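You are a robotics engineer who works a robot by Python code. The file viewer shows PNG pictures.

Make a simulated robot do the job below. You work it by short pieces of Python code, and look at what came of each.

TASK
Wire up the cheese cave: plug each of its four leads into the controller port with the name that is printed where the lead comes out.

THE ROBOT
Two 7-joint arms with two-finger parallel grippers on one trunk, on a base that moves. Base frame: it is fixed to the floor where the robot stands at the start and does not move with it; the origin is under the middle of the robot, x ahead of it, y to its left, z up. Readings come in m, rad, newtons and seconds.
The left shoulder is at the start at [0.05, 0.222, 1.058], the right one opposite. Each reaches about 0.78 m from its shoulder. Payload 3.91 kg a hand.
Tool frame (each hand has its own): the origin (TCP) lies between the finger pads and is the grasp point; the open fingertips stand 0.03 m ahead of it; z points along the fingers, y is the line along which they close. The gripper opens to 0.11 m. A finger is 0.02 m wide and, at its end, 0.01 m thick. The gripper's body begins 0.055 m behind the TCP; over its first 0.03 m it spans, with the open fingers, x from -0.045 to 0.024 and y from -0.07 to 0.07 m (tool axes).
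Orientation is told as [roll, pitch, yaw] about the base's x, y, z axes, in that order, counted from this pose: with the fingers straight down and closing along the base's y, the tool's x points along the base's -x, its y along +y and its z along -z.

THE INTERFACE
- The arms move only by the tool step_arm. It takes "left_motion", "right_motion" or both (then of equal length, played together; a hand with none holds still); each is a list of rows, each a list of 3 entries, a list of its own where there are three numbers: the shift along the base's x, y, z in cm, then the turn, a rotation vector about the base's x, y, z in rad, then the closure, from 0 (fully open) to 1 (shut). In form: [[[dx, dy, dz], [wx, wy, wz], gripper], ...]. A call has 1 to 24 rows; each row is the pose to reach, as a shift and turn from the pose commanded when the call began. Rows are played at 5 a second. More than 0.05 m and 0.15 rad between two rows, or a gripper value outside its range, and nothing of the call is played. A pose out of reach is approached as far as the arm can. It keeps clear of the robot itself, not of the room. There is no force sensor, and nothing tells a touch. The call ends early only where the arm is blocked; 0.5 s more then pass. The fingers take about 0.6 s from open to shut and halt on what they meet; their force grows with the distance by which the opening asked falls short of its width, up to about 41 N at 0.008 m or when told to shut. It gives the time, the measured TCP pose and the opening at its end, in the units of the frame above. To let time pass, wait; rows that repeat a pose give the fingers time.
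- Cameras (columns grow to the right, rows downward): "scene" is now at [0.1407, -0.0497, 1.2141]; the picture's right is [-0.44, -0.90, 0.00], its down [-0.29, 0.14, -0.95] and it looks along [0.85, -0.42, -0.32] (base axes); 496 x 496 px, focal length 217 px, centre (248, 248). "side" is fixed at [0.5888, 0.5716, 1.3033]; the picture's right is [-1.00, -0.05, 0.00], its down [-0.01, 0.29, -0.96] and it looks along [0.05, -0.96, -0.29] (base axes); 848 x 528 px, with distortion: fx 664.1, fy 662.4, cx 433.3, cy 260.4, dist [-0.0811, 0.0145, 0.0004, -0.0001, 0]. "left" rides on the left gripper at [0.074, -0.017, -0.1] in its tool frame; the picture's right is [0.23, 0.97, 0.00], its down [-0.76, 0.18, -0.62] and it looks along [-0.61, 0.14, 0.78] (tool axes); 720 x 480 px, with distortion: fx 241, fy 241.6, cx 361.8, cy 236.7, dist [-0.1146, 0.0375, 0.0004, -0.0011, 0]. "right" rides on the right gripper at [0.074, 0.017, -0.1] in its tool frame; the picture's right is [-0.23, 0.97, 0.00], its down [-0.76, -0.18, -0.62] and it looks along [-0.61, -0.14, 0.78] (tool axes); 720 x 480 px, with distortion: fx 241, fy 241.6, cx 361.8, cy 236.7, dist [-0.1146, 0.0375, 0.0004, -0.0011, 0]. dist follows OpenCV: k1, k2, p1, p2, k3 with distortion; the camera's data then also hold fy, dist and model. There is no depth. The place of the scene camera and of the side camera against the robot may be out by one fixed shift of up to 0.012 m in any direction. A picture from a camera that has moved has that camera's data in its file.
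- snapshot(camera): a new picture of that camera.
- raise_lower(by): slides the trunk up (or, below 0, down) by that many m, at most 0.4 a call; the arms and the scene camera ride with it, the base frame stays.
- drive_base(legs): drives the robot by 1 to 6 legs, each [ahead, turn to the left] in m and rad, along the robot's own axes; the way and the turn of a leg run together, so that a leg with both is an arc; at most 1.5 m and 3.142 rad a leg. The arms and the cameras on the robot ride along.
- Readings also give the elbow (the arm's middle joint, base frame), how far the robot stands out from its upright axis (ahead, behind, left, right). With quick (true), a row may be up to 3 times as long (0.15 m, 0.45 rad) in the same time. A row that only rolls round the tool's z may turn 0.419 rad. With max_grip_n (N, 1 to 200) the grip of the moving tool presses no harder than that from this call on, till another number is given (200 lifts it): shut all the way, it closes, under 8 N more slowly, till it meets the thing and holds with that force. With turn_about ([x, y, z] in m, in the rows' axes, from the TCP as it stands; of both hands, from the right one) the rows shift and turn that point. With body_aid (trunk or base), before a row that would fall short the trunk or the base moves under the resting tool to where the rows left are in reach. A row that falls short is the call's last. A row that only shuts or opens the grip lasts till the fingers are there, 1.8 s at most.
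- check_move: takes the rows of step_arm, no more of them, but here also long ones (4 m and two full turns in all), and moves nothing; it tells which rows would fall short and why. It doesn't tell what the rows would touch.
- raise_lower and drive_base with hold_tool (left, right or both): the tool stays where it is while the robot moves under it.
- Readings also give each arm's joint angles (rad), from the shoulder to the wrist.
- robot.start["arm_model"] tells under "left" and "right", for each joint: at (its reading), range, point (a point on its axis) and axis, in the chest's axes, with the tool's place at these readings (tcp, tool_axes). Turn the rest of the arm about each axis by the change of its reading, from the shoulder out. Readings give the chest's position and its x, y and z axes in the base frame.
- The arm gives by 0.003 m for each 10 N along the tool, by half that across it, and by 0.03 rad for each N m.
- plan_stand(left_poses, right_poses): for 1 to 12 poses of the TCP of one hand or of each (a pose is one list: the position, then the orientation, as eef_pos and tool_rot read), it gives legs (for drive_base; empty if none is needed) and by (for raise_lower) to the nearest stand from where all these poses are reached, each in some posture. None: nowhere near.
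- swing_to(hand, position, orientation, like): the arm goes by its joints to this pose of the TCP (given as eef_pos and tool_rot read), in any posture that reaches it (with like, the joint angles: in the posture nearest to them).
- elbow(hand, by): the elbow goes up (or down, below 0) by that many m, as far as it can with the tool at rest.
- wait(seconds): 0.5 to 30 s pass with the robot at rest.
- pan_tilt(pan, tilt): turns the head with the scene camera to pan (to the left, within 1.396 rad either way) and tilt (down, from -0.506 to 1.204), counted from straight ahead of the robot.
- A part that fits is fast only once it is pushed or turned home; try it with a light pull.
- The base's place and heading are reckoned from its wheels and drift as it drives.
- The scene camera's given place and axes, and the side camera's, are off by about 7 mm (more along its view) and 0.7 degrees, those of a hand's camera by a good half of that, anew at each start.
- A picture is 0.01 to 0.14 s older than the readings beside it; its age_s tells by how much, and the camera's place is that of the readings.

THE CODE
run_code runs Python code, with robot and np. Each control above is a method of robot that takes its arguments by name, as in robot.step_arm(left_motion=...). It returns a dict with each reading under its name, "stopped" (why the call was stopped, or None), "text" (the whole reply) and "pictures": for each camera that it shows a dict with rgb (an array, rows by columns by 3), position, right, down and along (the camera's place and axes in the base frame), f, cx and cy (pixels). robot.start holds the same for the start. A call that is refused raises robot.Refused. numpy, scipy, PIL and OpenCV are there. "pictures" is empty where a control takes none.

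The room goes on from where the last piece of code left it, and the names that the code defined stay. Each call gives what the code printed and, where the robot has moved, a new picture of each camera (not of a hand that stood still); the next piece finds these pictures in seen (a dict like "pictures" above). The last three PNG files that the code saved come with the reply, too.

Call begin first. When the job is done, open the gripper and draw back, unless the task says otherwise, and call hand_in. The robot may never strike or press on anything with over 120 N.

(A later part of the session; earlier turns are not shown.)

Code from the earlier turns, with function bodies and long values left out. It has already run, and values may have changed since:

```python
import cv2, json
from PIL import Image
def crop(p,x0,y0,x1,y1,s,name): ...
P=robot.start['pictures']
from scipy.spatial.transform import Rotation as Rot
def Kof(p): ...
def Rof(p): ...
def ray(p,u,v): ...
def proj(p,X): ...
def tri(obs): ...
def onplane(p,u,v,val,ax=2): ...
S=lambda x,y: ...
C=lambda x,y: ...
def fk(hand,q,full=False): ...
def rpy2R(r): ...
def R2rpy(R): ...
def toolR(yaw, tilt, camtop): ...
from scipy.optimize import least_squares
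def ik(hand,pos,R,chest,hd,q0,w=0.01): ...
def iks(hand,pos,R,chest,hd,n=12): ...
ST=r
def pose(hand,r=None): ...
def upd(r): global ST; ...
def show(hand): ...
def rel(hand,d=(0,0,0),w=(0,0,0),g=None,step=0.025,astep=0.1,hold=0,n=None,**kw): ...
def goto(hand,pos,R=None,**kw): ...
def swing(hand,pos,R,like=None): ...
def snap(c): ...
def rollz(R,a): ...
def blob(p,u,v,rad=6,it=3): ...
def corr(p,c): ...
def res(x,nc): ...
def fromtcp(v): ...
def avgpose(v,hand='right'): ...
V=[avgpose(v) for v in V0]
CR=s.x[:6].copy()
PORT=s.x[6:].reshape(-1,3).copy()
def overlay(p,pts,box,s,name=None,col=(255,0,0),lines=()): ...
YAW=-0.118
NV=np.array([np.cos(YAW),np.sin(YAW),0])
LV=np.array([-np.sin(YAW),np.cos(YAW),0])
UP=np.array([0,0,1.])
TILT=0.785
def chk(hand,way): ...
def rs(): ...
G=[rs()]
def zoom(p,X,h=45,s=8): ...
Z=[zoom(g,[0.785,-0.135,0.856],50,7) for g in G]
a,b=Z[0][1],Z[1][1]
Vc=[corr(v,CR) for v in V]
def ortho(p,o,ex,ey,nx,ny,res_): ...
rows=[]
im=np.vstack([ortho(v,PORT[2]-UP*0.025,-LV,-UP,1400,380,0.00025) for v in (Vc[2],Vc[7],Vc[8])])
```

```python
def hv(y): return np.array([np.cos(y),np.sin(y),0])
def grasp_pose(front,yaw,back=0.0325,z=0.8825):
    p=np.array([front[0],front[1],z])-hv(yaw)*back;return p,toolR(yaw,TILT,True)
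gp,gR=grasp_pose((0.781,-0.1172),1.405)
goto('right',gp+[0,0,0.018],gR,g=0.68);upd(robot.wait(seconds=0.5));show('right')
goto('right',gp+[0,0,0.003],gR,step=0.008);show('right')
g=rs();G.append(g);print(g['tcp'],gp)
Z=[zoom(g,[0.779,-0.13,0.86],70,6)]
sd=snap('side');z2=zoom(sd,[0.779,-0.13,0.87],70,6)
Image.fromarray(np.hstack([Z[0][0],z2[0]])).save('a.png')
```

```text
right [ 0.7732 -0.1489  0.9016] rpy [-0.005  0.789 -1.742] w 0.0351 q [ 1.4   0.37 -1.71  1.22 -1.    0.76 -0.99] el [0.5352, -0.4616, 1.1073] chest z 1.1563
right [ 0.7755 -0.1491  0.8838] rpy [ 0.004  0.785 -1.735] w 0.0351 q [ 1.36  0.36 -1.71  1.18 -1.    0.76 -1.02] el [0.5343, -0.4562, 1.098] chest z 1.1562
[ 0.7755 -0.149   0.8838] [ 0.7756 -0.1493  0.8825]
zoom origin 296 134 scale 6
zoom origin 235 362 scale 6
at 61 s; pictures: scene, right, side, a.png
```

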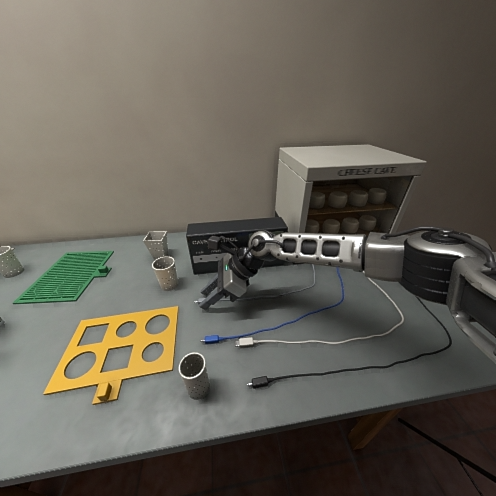

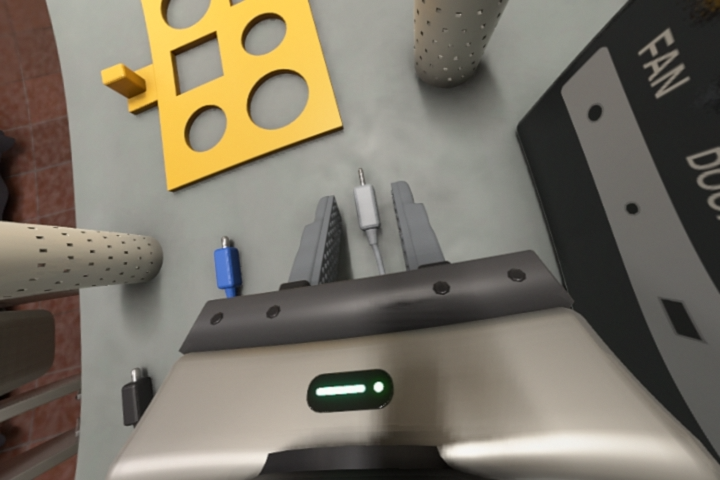

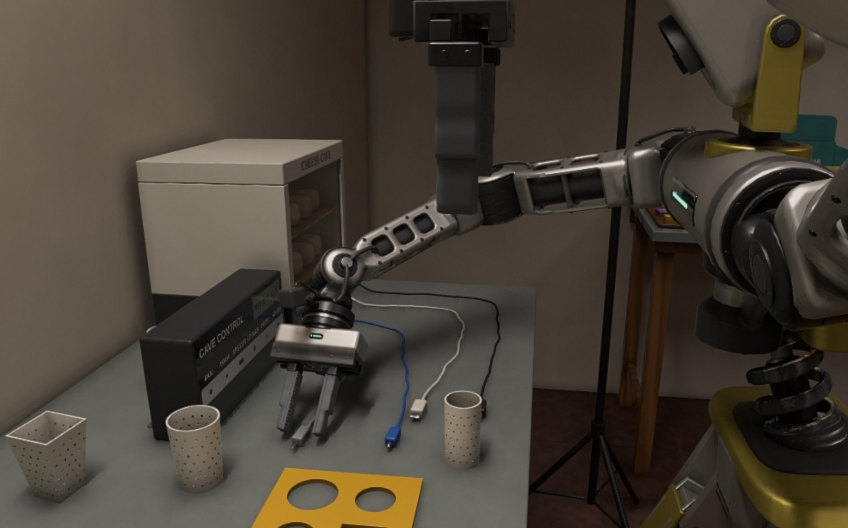

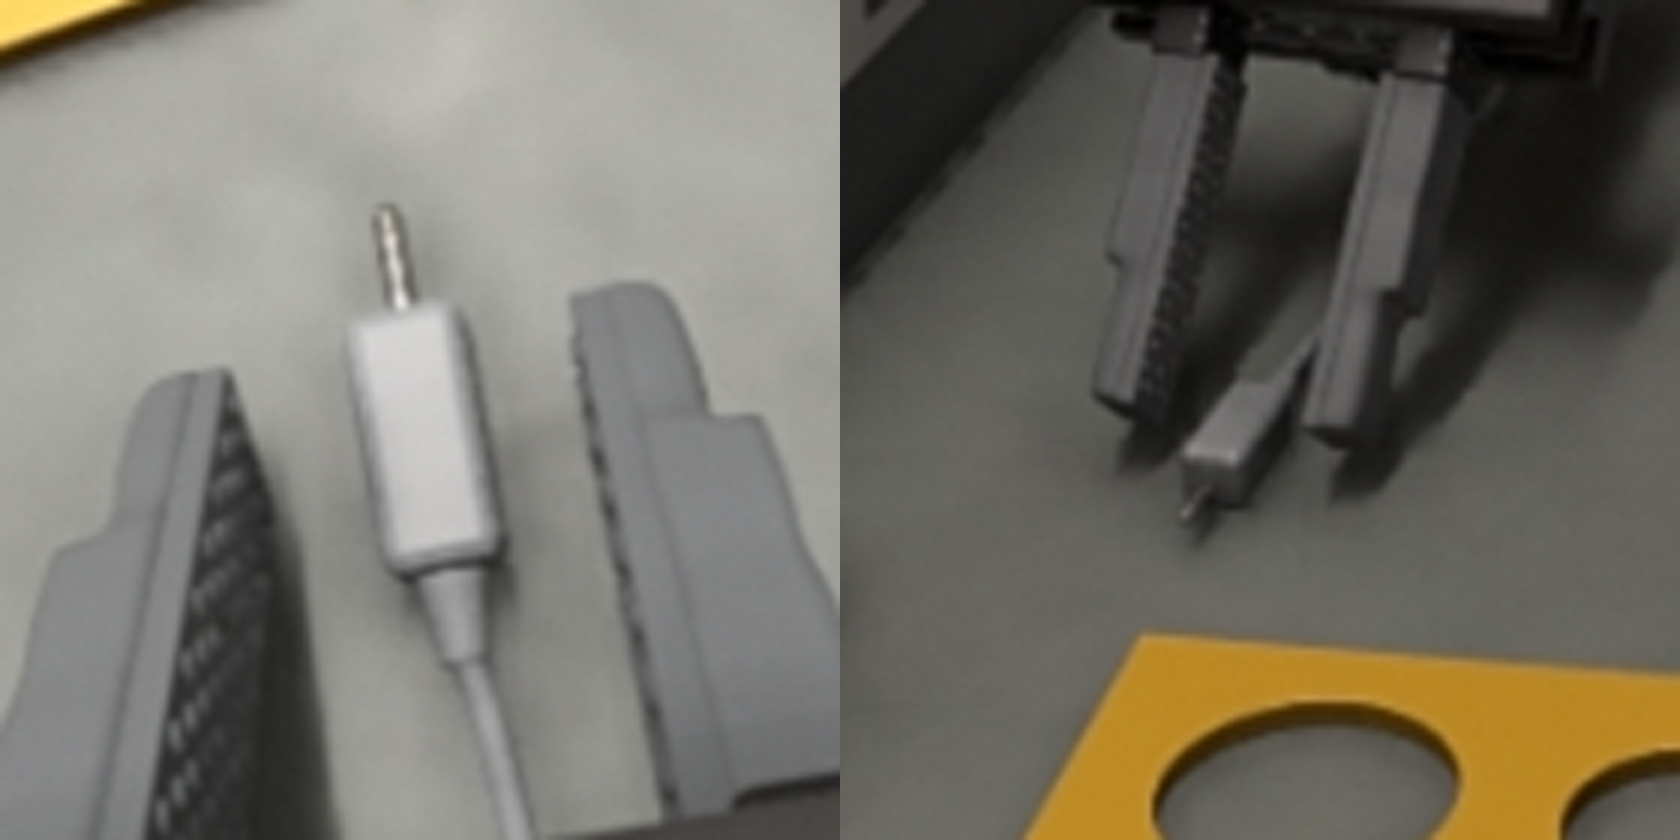

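```python
rel('right',[0,0,-0.0015]);show('right')
for g_ in (0.78,0.86): rel('right',g=g_,hold=1)
rel('right',g=1.0,hold=3);show('right')
g1=rs()
rel('right',[0,0,0.03],step=0.01);show('right')
g2=rs()
sd=snap('side')
Image.fromarray(np.hstack([g1['rgb'][140:280,296:436].repeat(4,0).repeat(4,1),cv2.resize(g2['rgb'][140:280,296:436],None,fx=4,fy=4,interpolation=cv2.INTER_CUBIC),zoom(sd,[0.779,-0.13,0.89],40,7)[0]])).save('a.png')
```

```text
right [ 0.7751 -0.15    0.8827] rpy [ 0.002  0.785 -1.737] w 0.0351 q [ 1.36  0.36 -1.71  1.18 -1.    0.76 -1.02] el [0.537, -0.4552, 1.0975] chest z 1.1562
right [ 0.7751 -0.1499  0.8826] rpy [ 0.004  0.785 -1.737] w 0.0126 q [ 1.36  0.36 -1.71  1.18 -1.    0.75 -1.02] el [0.537, -0.4552, 1.0975] chest z 1.1563
right [ 0.7771 -0.1501  0.9149] rpy [ 0.004  0.785 -1.737] w 0.0126 q [ 1.42  0.38 -1.7   1.23 -1.    0.78 -0.97] el [0.5383, -0.4619, 1.1109] chest z 1.1562
zoom origin 264 377 scale 7
at 67 s; pictures: scene, right, side, a.png
```

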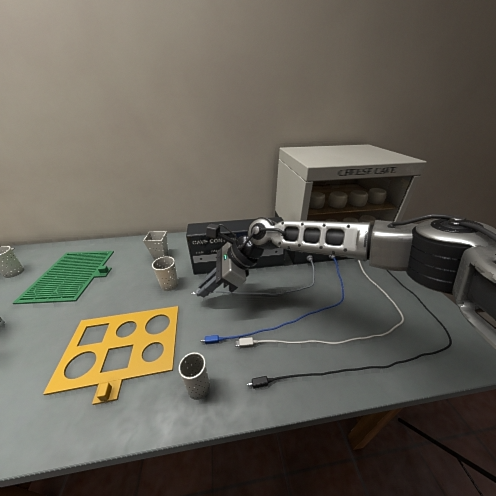

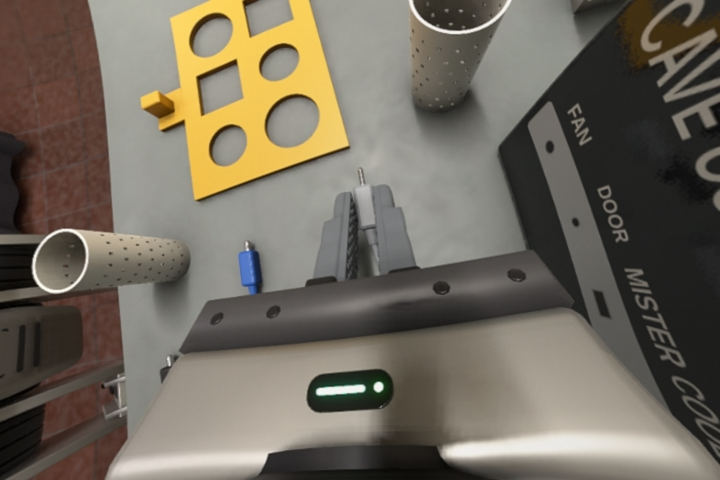

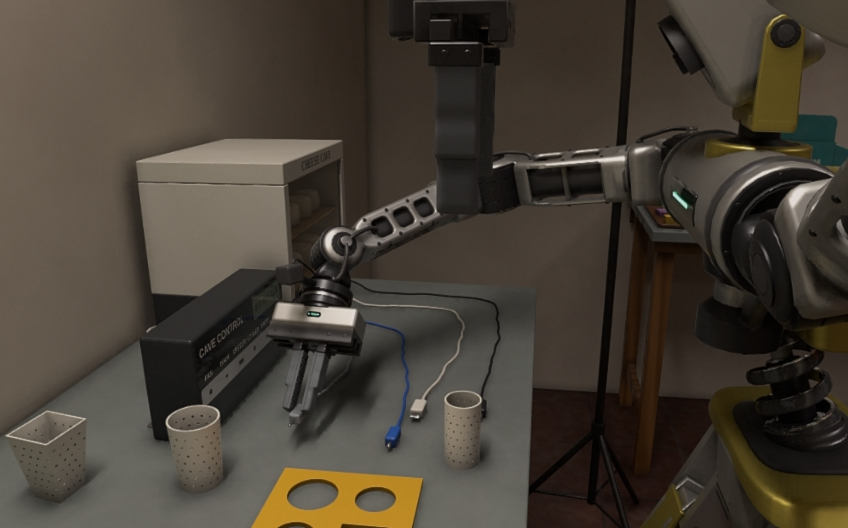

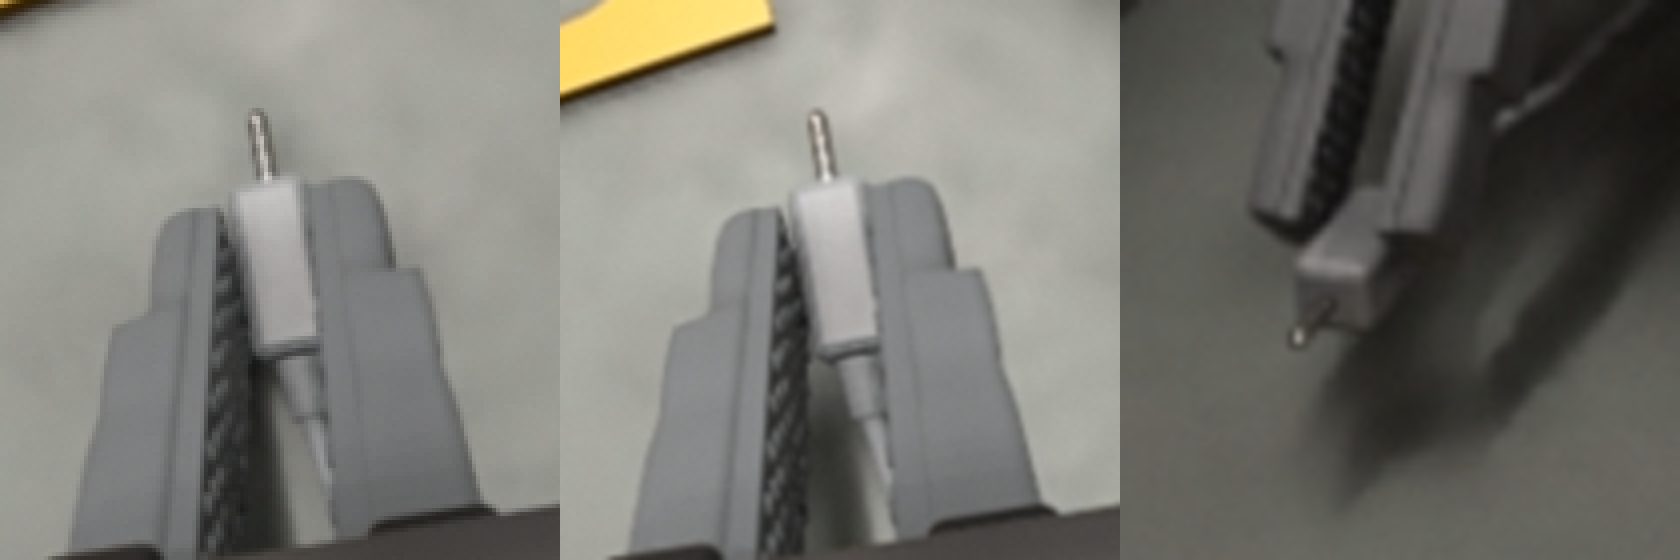

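```python
def ray_tool(p,u,v):
    o,d=ray(p,u,v);return p['R'].T@(o-p['tcp']),p['R'].T@d
# tip in the tool frame: pixel ray at the tip's height on the table
tipw=onplane(g1,296+(816-560+.5)/4-.5,140+(110+.5)/4-.5,0.8587)
TIP=g1['R'].T@(tipw-g1['tcp']);print(tipw,TIP)
RI=toolR(YAW,TILT,True)
goto('right',[0.76,-0.21,0.945],toolR(0.7,TILT,True),step=0.015,astep=0.07);show('right')
goto('right',PORT[4]-NV*0.045-RI@TIP+[0,0,0.005],RI,step=0.015,astep=0.07);show('right')
upd(robot.wait(seconds=0.5))
goto('right',PORT[4]-NV*0.02-RI@TIP,RI,step=0.008);show('right')
g=rs();sd=snap('side')
Z=[zoom(g,PORT[4]-NV*0.015,50,8),zoom(sd,PORT[4]-NV*0.015,40,10)]
Image.fromarray(np.hstack([z[0] for z in Z])).save('a.png')
```

```text
[ 0.7828 -0.1044  0.8587] [0.0157 0.0002 0.0492]
right [ 0.7592 -0.2105  0.9439] rpy [-0.002  0.783 -2.437] w 0.0126 q [ 1.82  0.54 -2.17  1.78 -2.08  0.39  0.85] el [0.5123, -0.5055, 1.2114] chest z 1.1597
right [ 0.776  -0.3016  0.941 ] rpy [0.003 0.781 3.024] w 0.0126 q [ 1.7   0.59 -2.    1.83 -2.41  1.08  1.61] el [0.5098, -0.5195, 1.1772] chest z 1.155
pos err [ 0.002  -0.0021 -0.0012]
right [ 0.8053 -0.3082  0.9342] rpy [0.003 0.791 3.026] w 0.0126 q [ 1.67  0.56 -1.99  1.7  -2.4   1.01  1.55] el [0.5149, -0.5103, 1.1739] chest z 1.155
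zoom origin 307 112 scale 8
zoom origin 242 299 scale 10
at 75 s; pictures: scene, right, side, a.png
```

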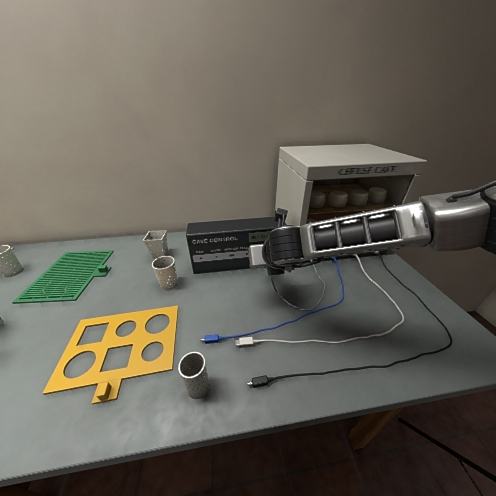

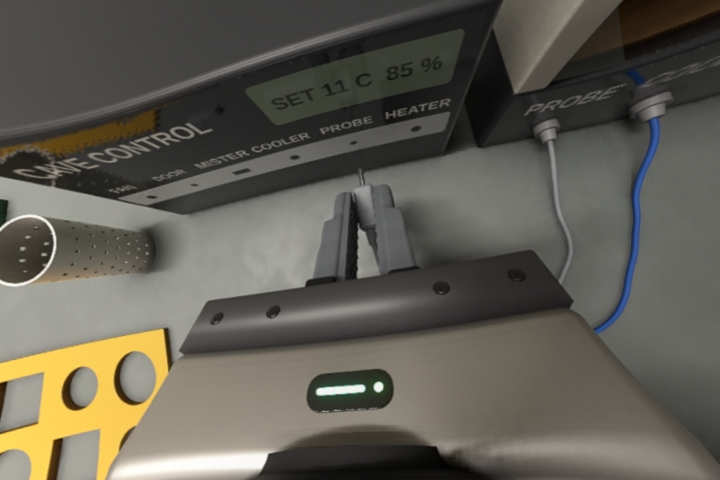

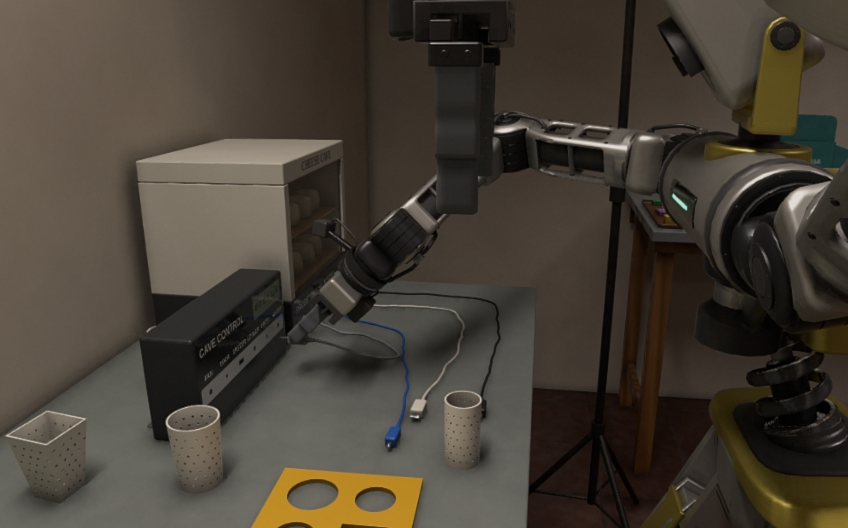

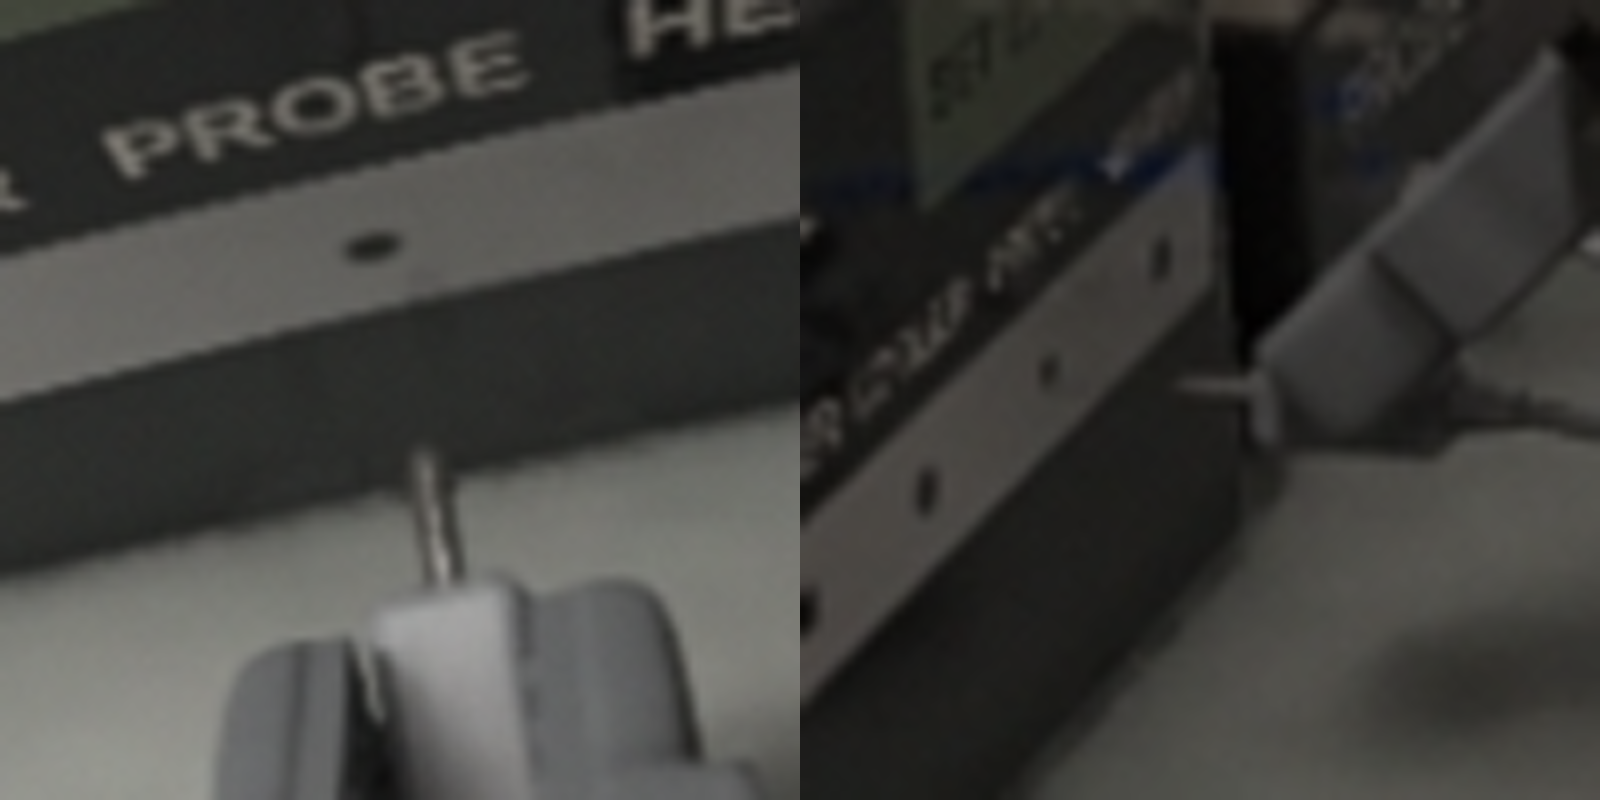

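```python
def avgsnap(c,n=4):
    ps=[snap(c) for _ in range(n)];p=dict(ps[0]);p['rgb']=np.mean([q['rgb'] for q in ps],0).round().astype(np.uint8);return p
sd=avgsnap('side',6)
s0=P['side']
so=[]
for j,uv in enumerate([(272,514),(320,467),(364,424),(404,384),(440,348),(474,314)]):
    u,v,a=blob(s0,120+(uv[0]+.5)/3-.5,220+(uv[1]+.5)/3-.5,rad=5);so.append((u,v))
so=np.array(so)
f=lambda c:np.r_[(proj(corr(s0,c),PORT)-so).ravel()/0.25,c[:3]/0.012,c[3:]/0.012]
s=least_squares(f,np.zeros(6));CS=s.x;print(CS,(f(CS)[:12]*0.25).round(2))
def loc(err): return np.array([err@NV,err@LV,err[2]])*1000
def reg(g,js,verbose=True):
    ob=[]
    for j in js:
        u,v=proj(g,PORT[j]);a,b,ar=blob(g,u,v,rad=9 if j==2 else 6)
        if np.hypot(a-u,b-v)<4: ob.append((j,a,b))
    def mk(t):
        q=dict(g);q['position']=g['position']+t;q['tcp']=g['tcp']+t;return q
    f=lambda t:np.r_[np.concatenate([(proj(mk(t),PORT[j])-(a,b))/0.2 for j,a,b in ob]),t/0.0007]
    s=least_squares(f,np.zeros(3),x_scale=0.001)
    if verbose: print('reg',[o[0] for o in ob],loc(s.x).round(2),'res',(f(s.x)[:-3]*0.2).round(2))
    return mk(s.x)
gg=reg(g,[0,1,2,3,4,5])
print('model tip',loc(gg['tcp']+gg['R']@TIP-PORT[4]))
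sdc=corr(sd,CS)
o=Z[0][1](423,447);o2=Z[1][1](1178-800,383)
X,e=tri([(gg,o[1],o[2]),(sdc,o2[1],o2[2])]);print('tri tip',loc(X-PORT[4]),e, gg['R'].T@(X-gg['tcp']))
def views(gg,sdc,j,tip,name='a.png'):
    T=gg['tcp']+gg['R']@tip
    out=[]
    for p,h,s in ((gg,40,10),(sdc,25,16)):
        u,v=np.round(proj(p,PORT[j]-NV*0.014)).astype(int)
        q=dict(p)
        if p is sdc: q['rgb']=np.clip(p['rgb'].astype(float)*2.0,0,255).astype(np.uint8)
        out.append(overlay(q,[T,PORT[j]],(u-h,v-h,u+h,v+h),s,lines=[(PORT[j]-NV*0.05,PORT[j]-NV*0.04),(PORT[j]+NV*0.005,PORT[j]+NV*0.012)]))
    Image.fromarray(np.hstack(out)).save(name)
views(gg,sdc,4,TIP)
```

```text
[ 0.0039  0.0066 -0.0046 -0.0034 -0.0056  0.0029] [ 0.05 -0.07 -0.06  0.04 -0.01  0.1  -0.02  0.07  0.03 -0.06  0.02 -0.08]
reg [0, 1, 2, 3, 4, 5] [ 0.39 -0.13  0.11] res [-0.08 -0.16 -0.   -0.05  0.1  -0.12 -0.02  0.04 -0.13  0.12  0.12  0.1 ]
model tip [-18.6433  -1.5458  -0.506 ]
tri tip [-19.1693  -1.4594  -1.0231] [0.0005, 0.0005] [0.0149 0.0001 0.0492]
at 75 s; pictures: a.png
```

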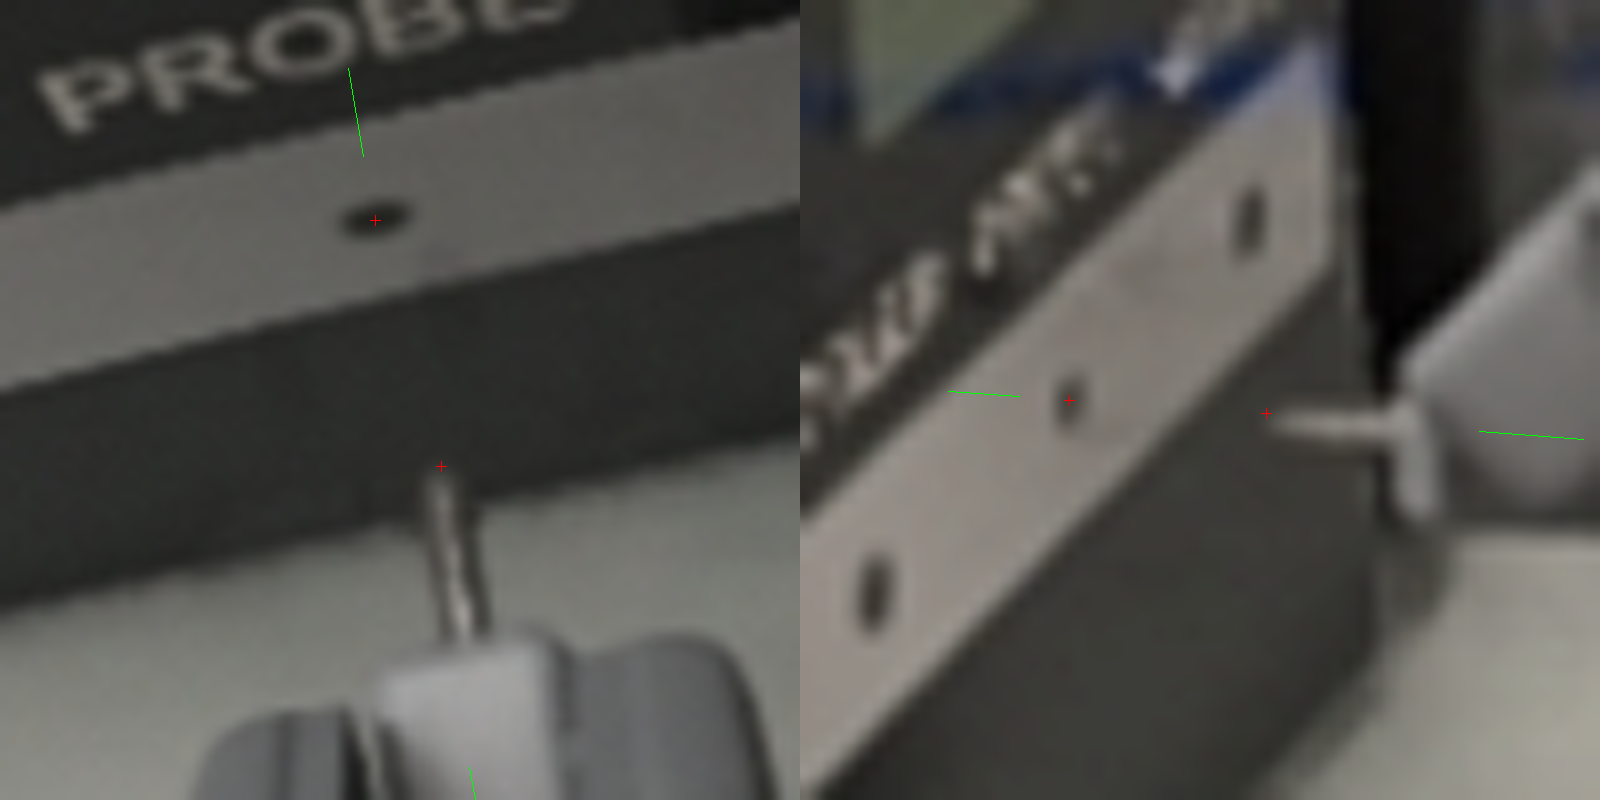

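```python
TIP=TIP+RI.T@np.array([0,0,-0.0008])+RI.T@NV*0.0002
def mv(n=0,l=0,u=0,**kw):
    kw.setdefault('step',0.003)
    return rel('right',(NV*n+LV*l+UP*u)/1000,**kw)
def meas(j,js,tip=None,name='a.png'):
    global g,gg,sdc
    tip=TIP if tip is None else tip
    g=rs();gg=reg(g,js);sdc=corr(avgsnap('side',4),CS)
    e=loc(gg['tcp']+gg['R']@tip-PORT[j])
    print('tip err (n,l,u) mm',e.round(2),'| by readings',loc(g['tcp']+g['R']@tip-PORT[j]).round(2),'rot err',Rot.from_matrix(g['R']@RI.T).as_rotvec().round(4),'w',ST['right_grip_width'],'chest',ST['chest position'][2])
    views(gg,sdc,j,tip,name);return e
mv(13,1.5,1.3)
e=meas(4,[0,1,2,3,5])
```

```text
reg [0, 1, 2, 3, 5] [-0.53 -0.16  0.49] res [-0.17 -0.03  0.07 -0.08  0.08 -0.08 -0.04  0.1   0.05  0.1 ]
tip err (n,l,u) mm [-5.42  1.93  1.44] | by readings [-4.89  2.09  0.95] rot err [-0.0034 -0.0046  0.0004] w 0.0126 chest 1.155
at 76 s; pictures: scene, right, side, a.png
```

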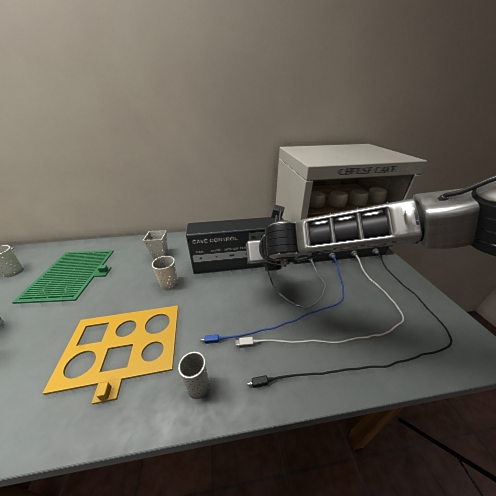

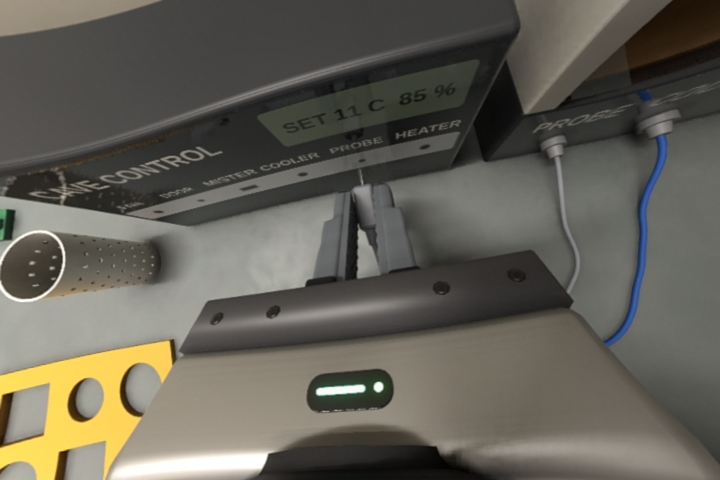

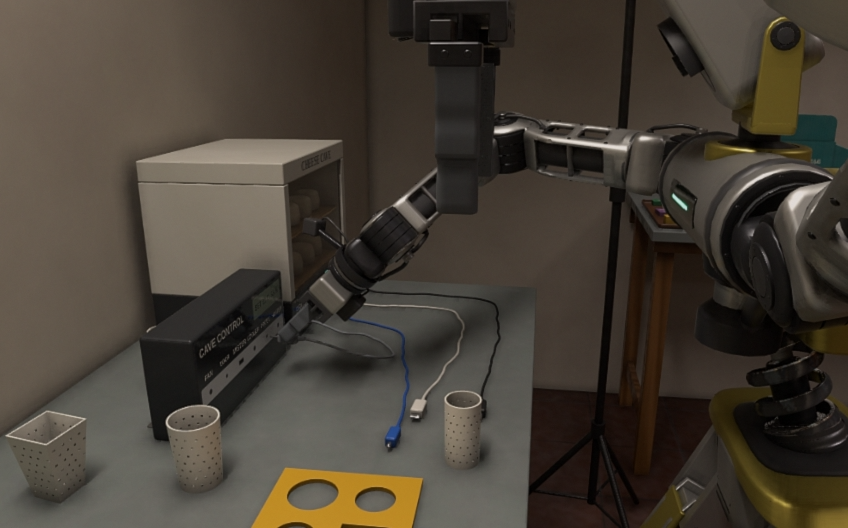

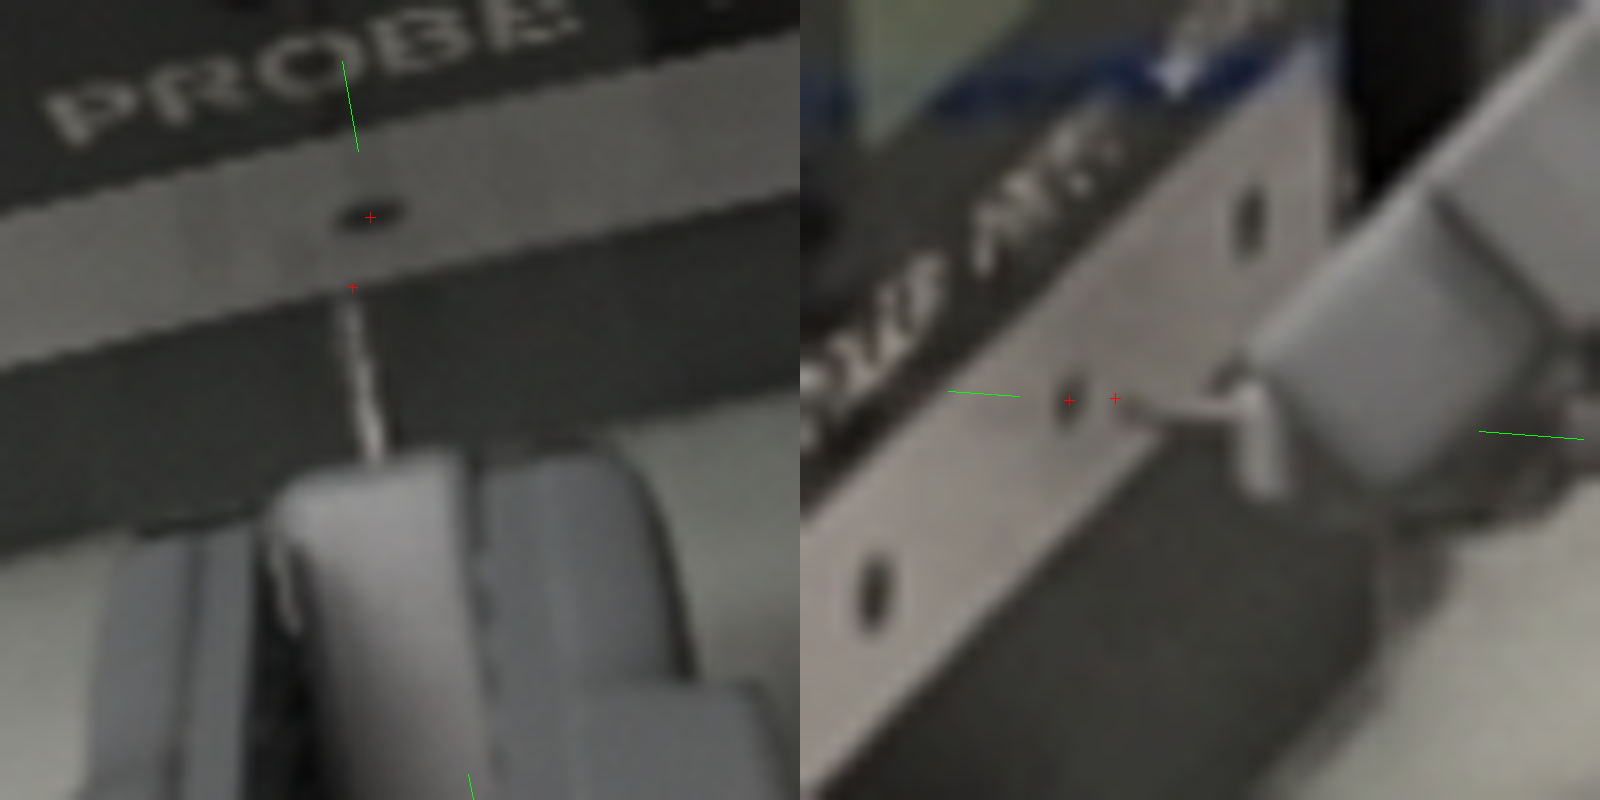

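```python
TIP=TIP+RI.T@np.array([0,0,-0.0005])
def m2(j,js):
    global g,gg
    g=rs();gg=reg(g,js,False);e=loc(gg['tcp']+gg['R']@TIP-PORT[j])
    print('  tip',e.round(2),'rd',loc(g['tcp']+g['R']@TIP-PORT[j]).round(2),'rot',Rot.from_matrix(g['R']@RI.T).as_rotvec().round(4),ST['right_joint angles'],ST['chest position']);return e
js=[0,1,2,3,5]
m2(4,js);upd(robot.wait(seconds=2));m2(4,js)
for d in [(0,0,0),(0,-0.8,-0.4),(0,-0.5,0),(0,-0.5,0)]:
    print(d);mv(*d);m2(4,js)
```

```text
tip [-5.4   1.85  0.9 ] rd [-4.93  2.03  0.45] rot [-0.0034 -0.0047  0.0004] [1.667, 0.529, -1.979, 1.641, -2.372, 0.988, 1.515] [0.241, -0.1158, 1.155]
  tip [-5.42  1.85  0.84] rd [-4.94  2.03  0.35] rot [-0.0034 -0.0046  0.0003] [1.665, 0.529, -1.979, 1.641, -2.372, 0.988, 1.515] [0.241, -0.1158, 1.155]
(0, 0, 0)
  tip [-5.41  1.82  0.86] rd [-4.92  1.93  0.35] rot [-0.0034 -0.0046  0.0003] [1.665, 0.529, -1.979, 1.641, -2.372, 0.988, 1.515] [0.241, -0.1158, 1.155]
(0, -0.8, -0.4)
  tip [-6.37  0.46 -0.78] rd [-5.8   0.4  -0.62] rot [-0.0019 -0.0057  0.0013] [1.663, 0.534, -1.981, 1.646, -2.379, 0.988, 1.518] [0.241, -0.1158, 1.155]
(0, -0.5, 0)
  tip [-5.32  0.13 -0.62] rd [-5.3   0.64 -0.33] rot [-0.0026 -0.0048  0.0003] [1.663, 0.532, -1.981, 1.641, -2.377, 0.984, 1.515] [0.241, -0.1158, 1.155]
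(0, -0.5, 0)
  tip [-5.28 -0.01 -0.55] rd [-5.27  0.49 -0.23] rot [-0.0025 -0.0048  0.0002] [1.663, 0.532, -1.981, 1.641, -2.377, 0.984, 1.515] [0.241, -0.1158, 1.155]
at 83 s; pictures: scene, side
```

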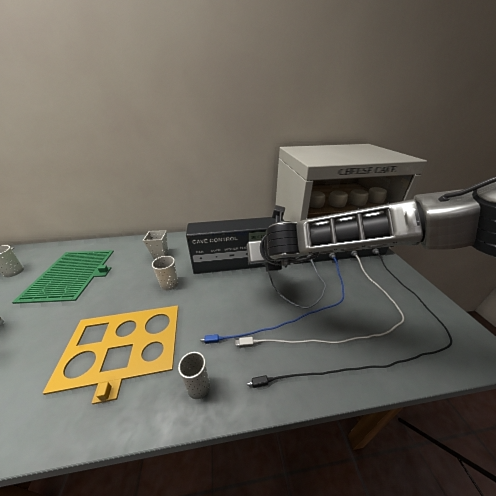

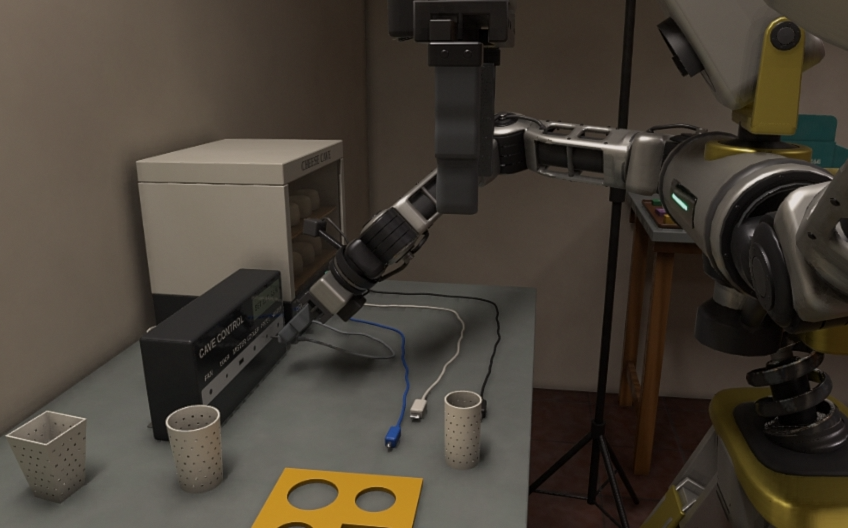

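```python
mv(2,0,0);e=m2(4,js)
mv(1.5,-0.5*e[1],-0.5*e[2]);e=meas(4,js)
```

```text
tip [-4.22 -0.14 -0.72] rd [-3.91  0.2  -0.64] rot [-0.0019 -0.006   0.0011] [1.662, 0.532, -1.979, 1.635, -2.375, 0.983, 1.511] [0.241, -0.1158, 1.155]
reg [0, 1, 2, 3, 5] [-0.51 -0.13  0.43] res [-0.03 -0.03  0.1   0.06 -0.04 -0.02 -0.1   0.04  0.09 -0.02]
tip err (n,l,u) mm [-3.25 -0.18  0.31] | by readings [-2.74 -0.05 -0.12] rot err [-0.0021 -0.0049  0.0003] w 0.0126 chest 1.155
at 85 s; pictures: scene, side, a.png
```

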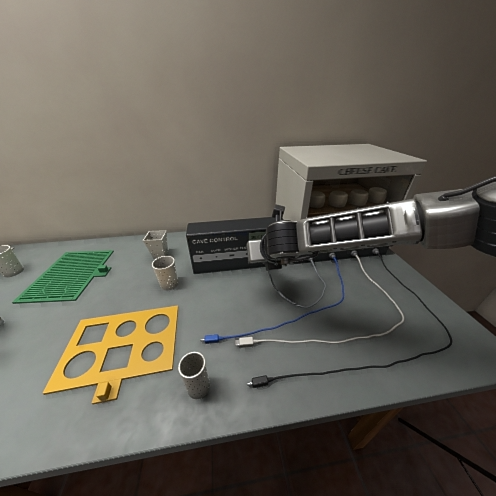

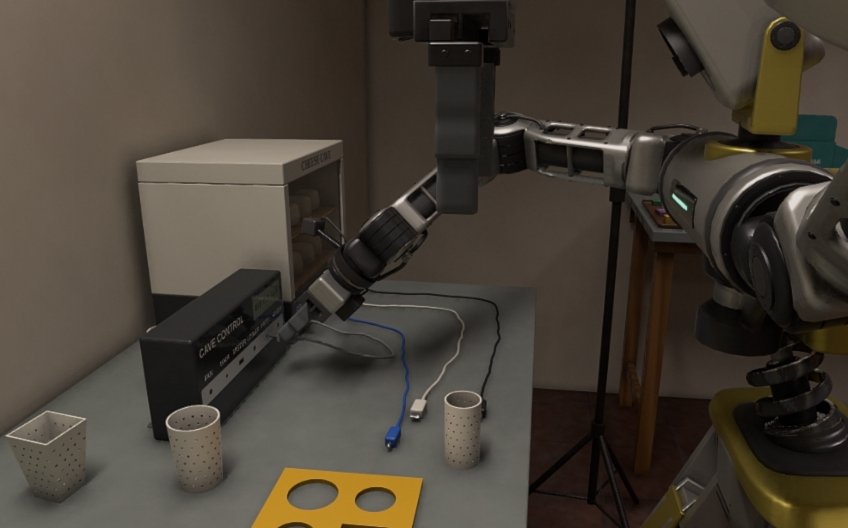

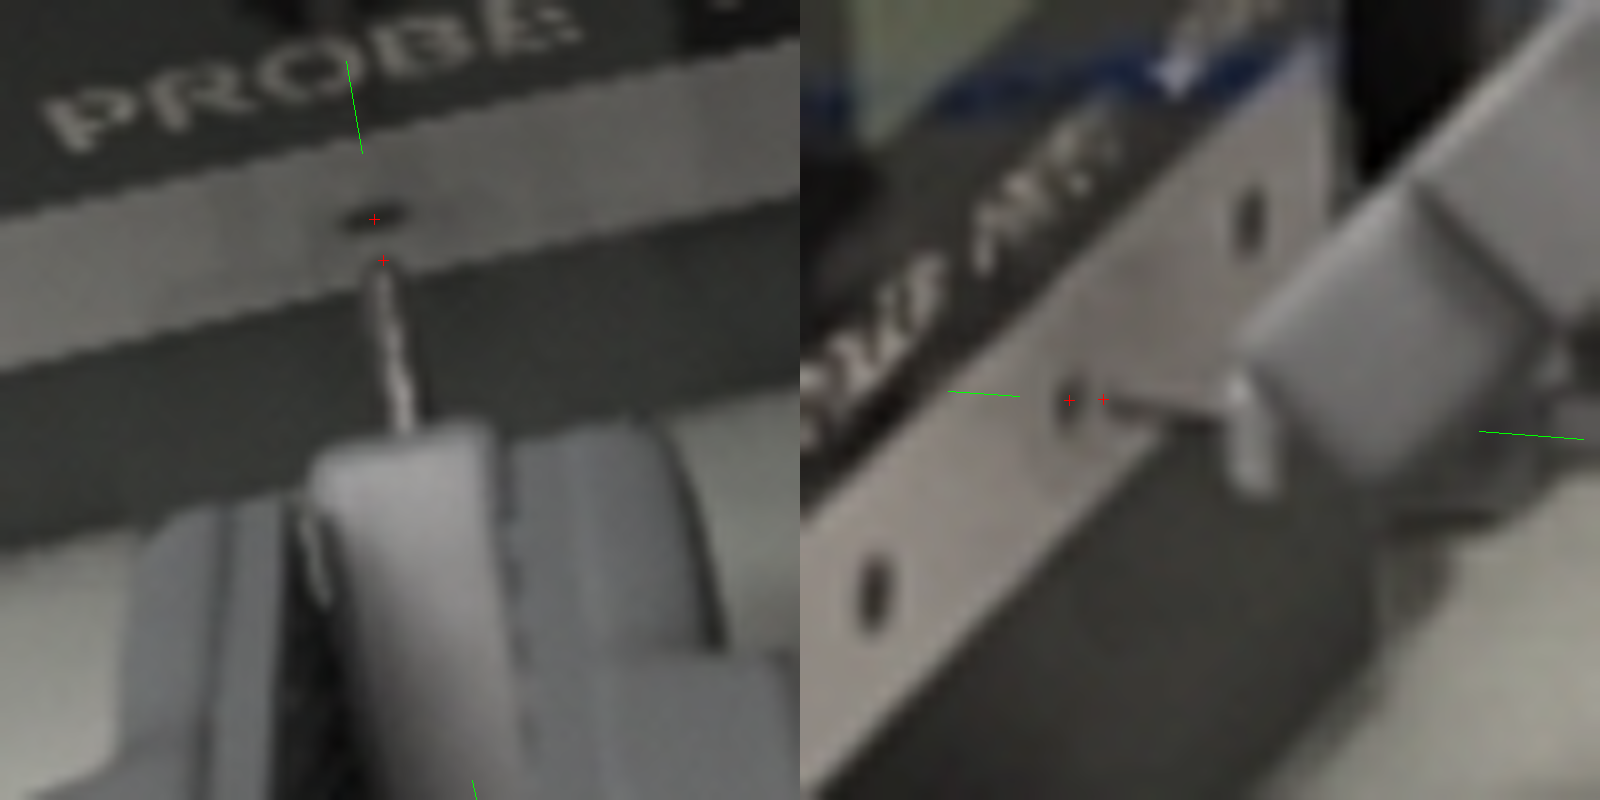

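```python
mv(2,0,0);e=m2(4,js)
mv(2.5,0,0);e=m2(4,js)
mv(2.5,0,0);e=meas(4,js)
```

```text
tip [-0.19 -0.32  0.16] rd [-0.02 -0.12 -0.66] rot [-0.0026 -0.0052  0.0009] [1.662, 0.527, -1.977, 1.618, -2.365, 0.974, 1.499] [0.241, -0.1158, 1.155]
  tip [ 1.78 -0.62  0.13] rd [ 1.64 -0.96  0.29] rot [-0.0028 -0.0052  0.0008] [1.66, 0.524, -1.976, 1.609, -2.363, 0.97, 1.492] [0.241, -0.1158, 1.155]
reg [0, 1, 2, 3, 5] [-0.71 -0.08  0.12] res [-0.17 -0.27  0.06 -0.21 -0.04 -0.16 -0.02  0.1   0.12  0.49]
tip err (n,l,u) mm [ 3.93 -0.26 -0.14] | by readings [ 4.64 -0.18 -0.26] rot err [-0.0036 -0.0027  0.0013] w 0.0126 chest 1.155
at 88 s; pictures: scene, right, side, a.png
```

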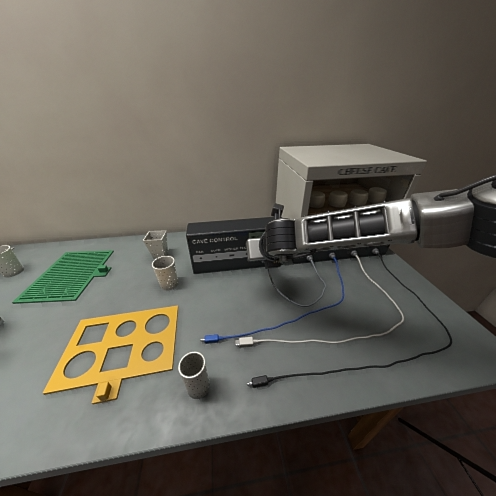

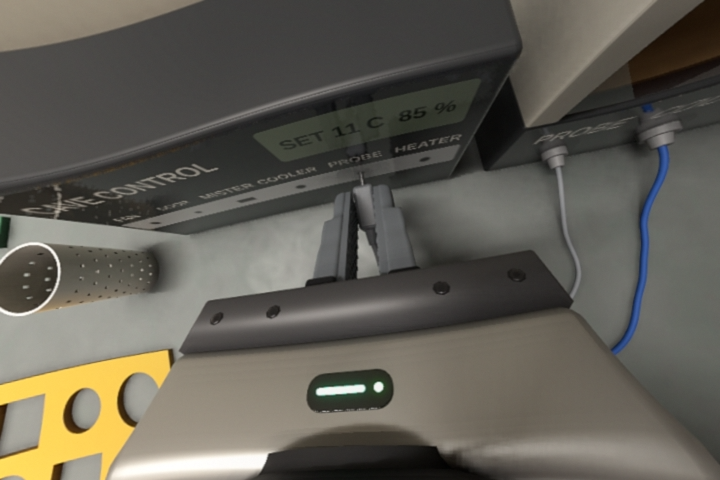

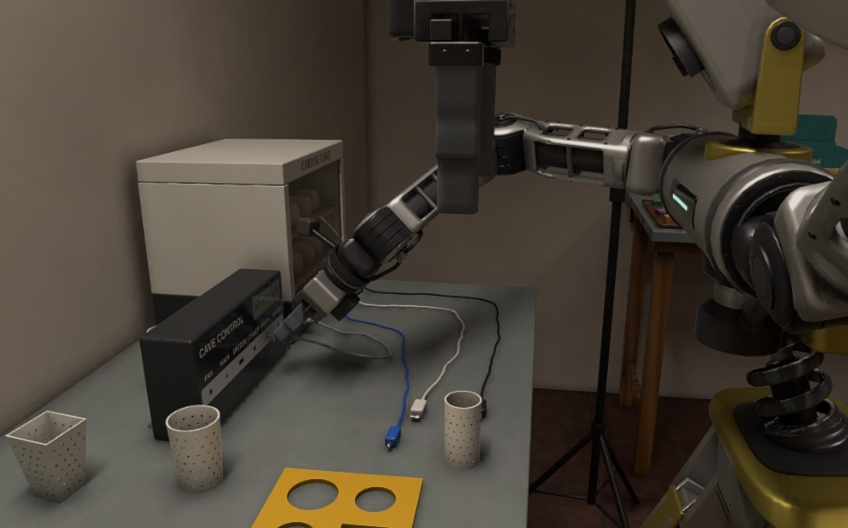

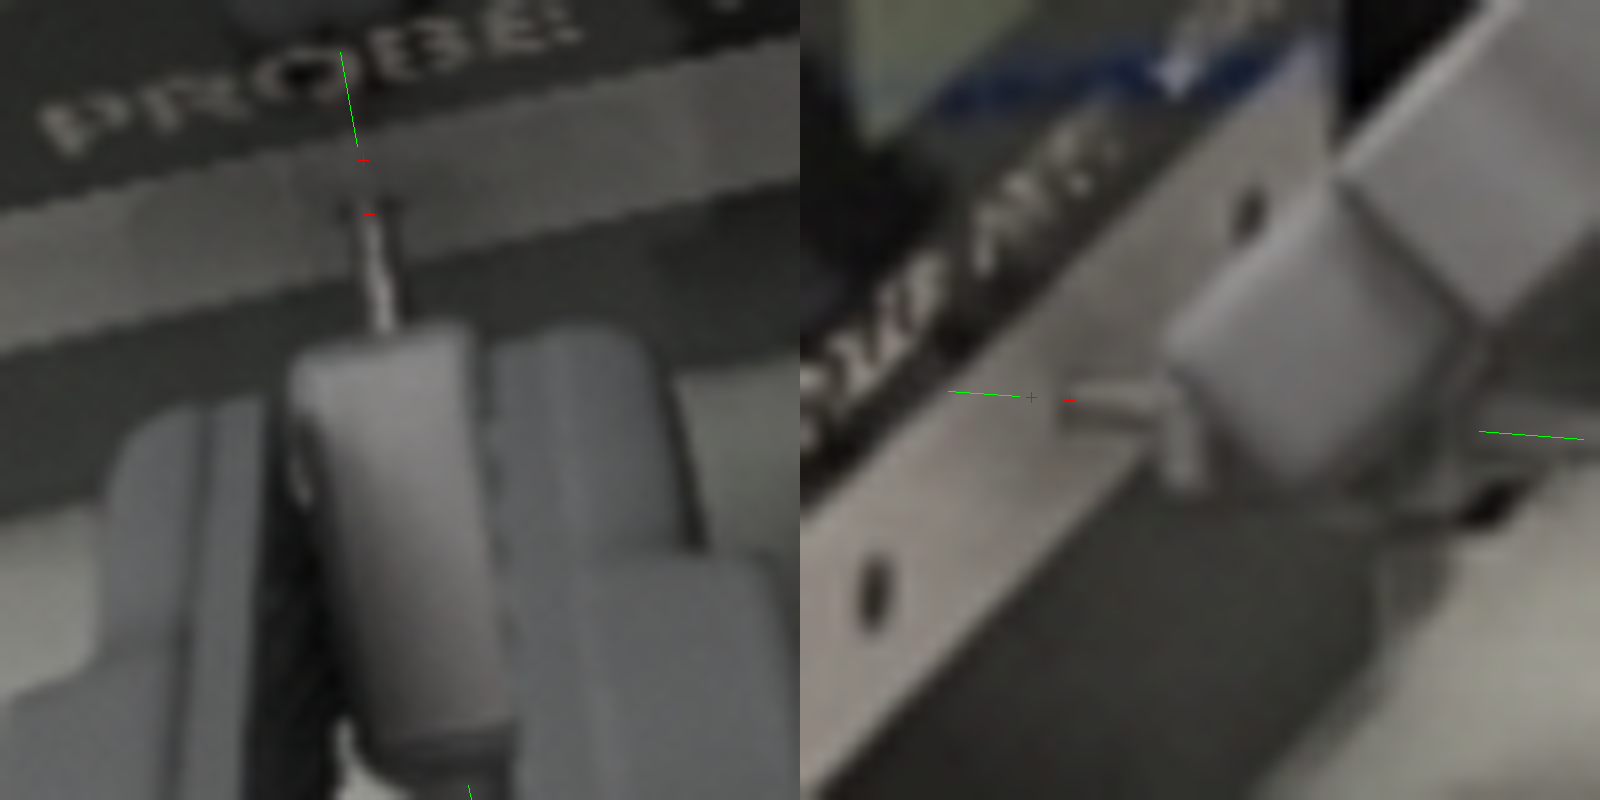

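```python
for i in range(3):
    mv(2.5,0,0);e=m2(4,js)
mv(2.5,0,0);e=meas(4,js)
```

```text
tip [ 5.71 -0.3   0.02] rd [ 5.93 -0.67 -0.79] rot [-0.0032 -0.0018  0.0011] [1.649, 0.517, -1.97, 1.583, -2.358, 0.96, 1.478] [0.2397, -0.1159, 1.157]
  tip [ 7.97 -0.25 -0.15] rd [ 8.19  0.06 -0.85] rot [-0.003  -0.0004  0.0023] [1.648, 0.511, -1.969, 1.569, -2.349, 0.955, 1.468] [0.2395, -0.1159, 1.157]
  tip [ 8.89 -0.23 -0.14] rd [ 9.45 -0.62 -0.92] rot [-0.0036  0.0023 -0.0009] [1.646, 0.506, -1.969, 1.56, -2.342, 0.955, 1.463] [0.2393, -0.1162, 1.1574]
reg [0, 1, 2, 3, 5] [ 0.13 -0.07  0.2 ] res [-0.21 -0.14  0.14 -0.08  0.04 -0.07 -0.02  0.1   0.02  0.15]
tip err (n,l,u) mm [ 9.99 -0.24  0.03] | by readings [ 9.85 -0.17 -0.17] rot err [ 0.0042  0.0053 -0.0006] w 0.0126 chest 1.1574
at 92 s; pictures: scene, right, side, a.png
```

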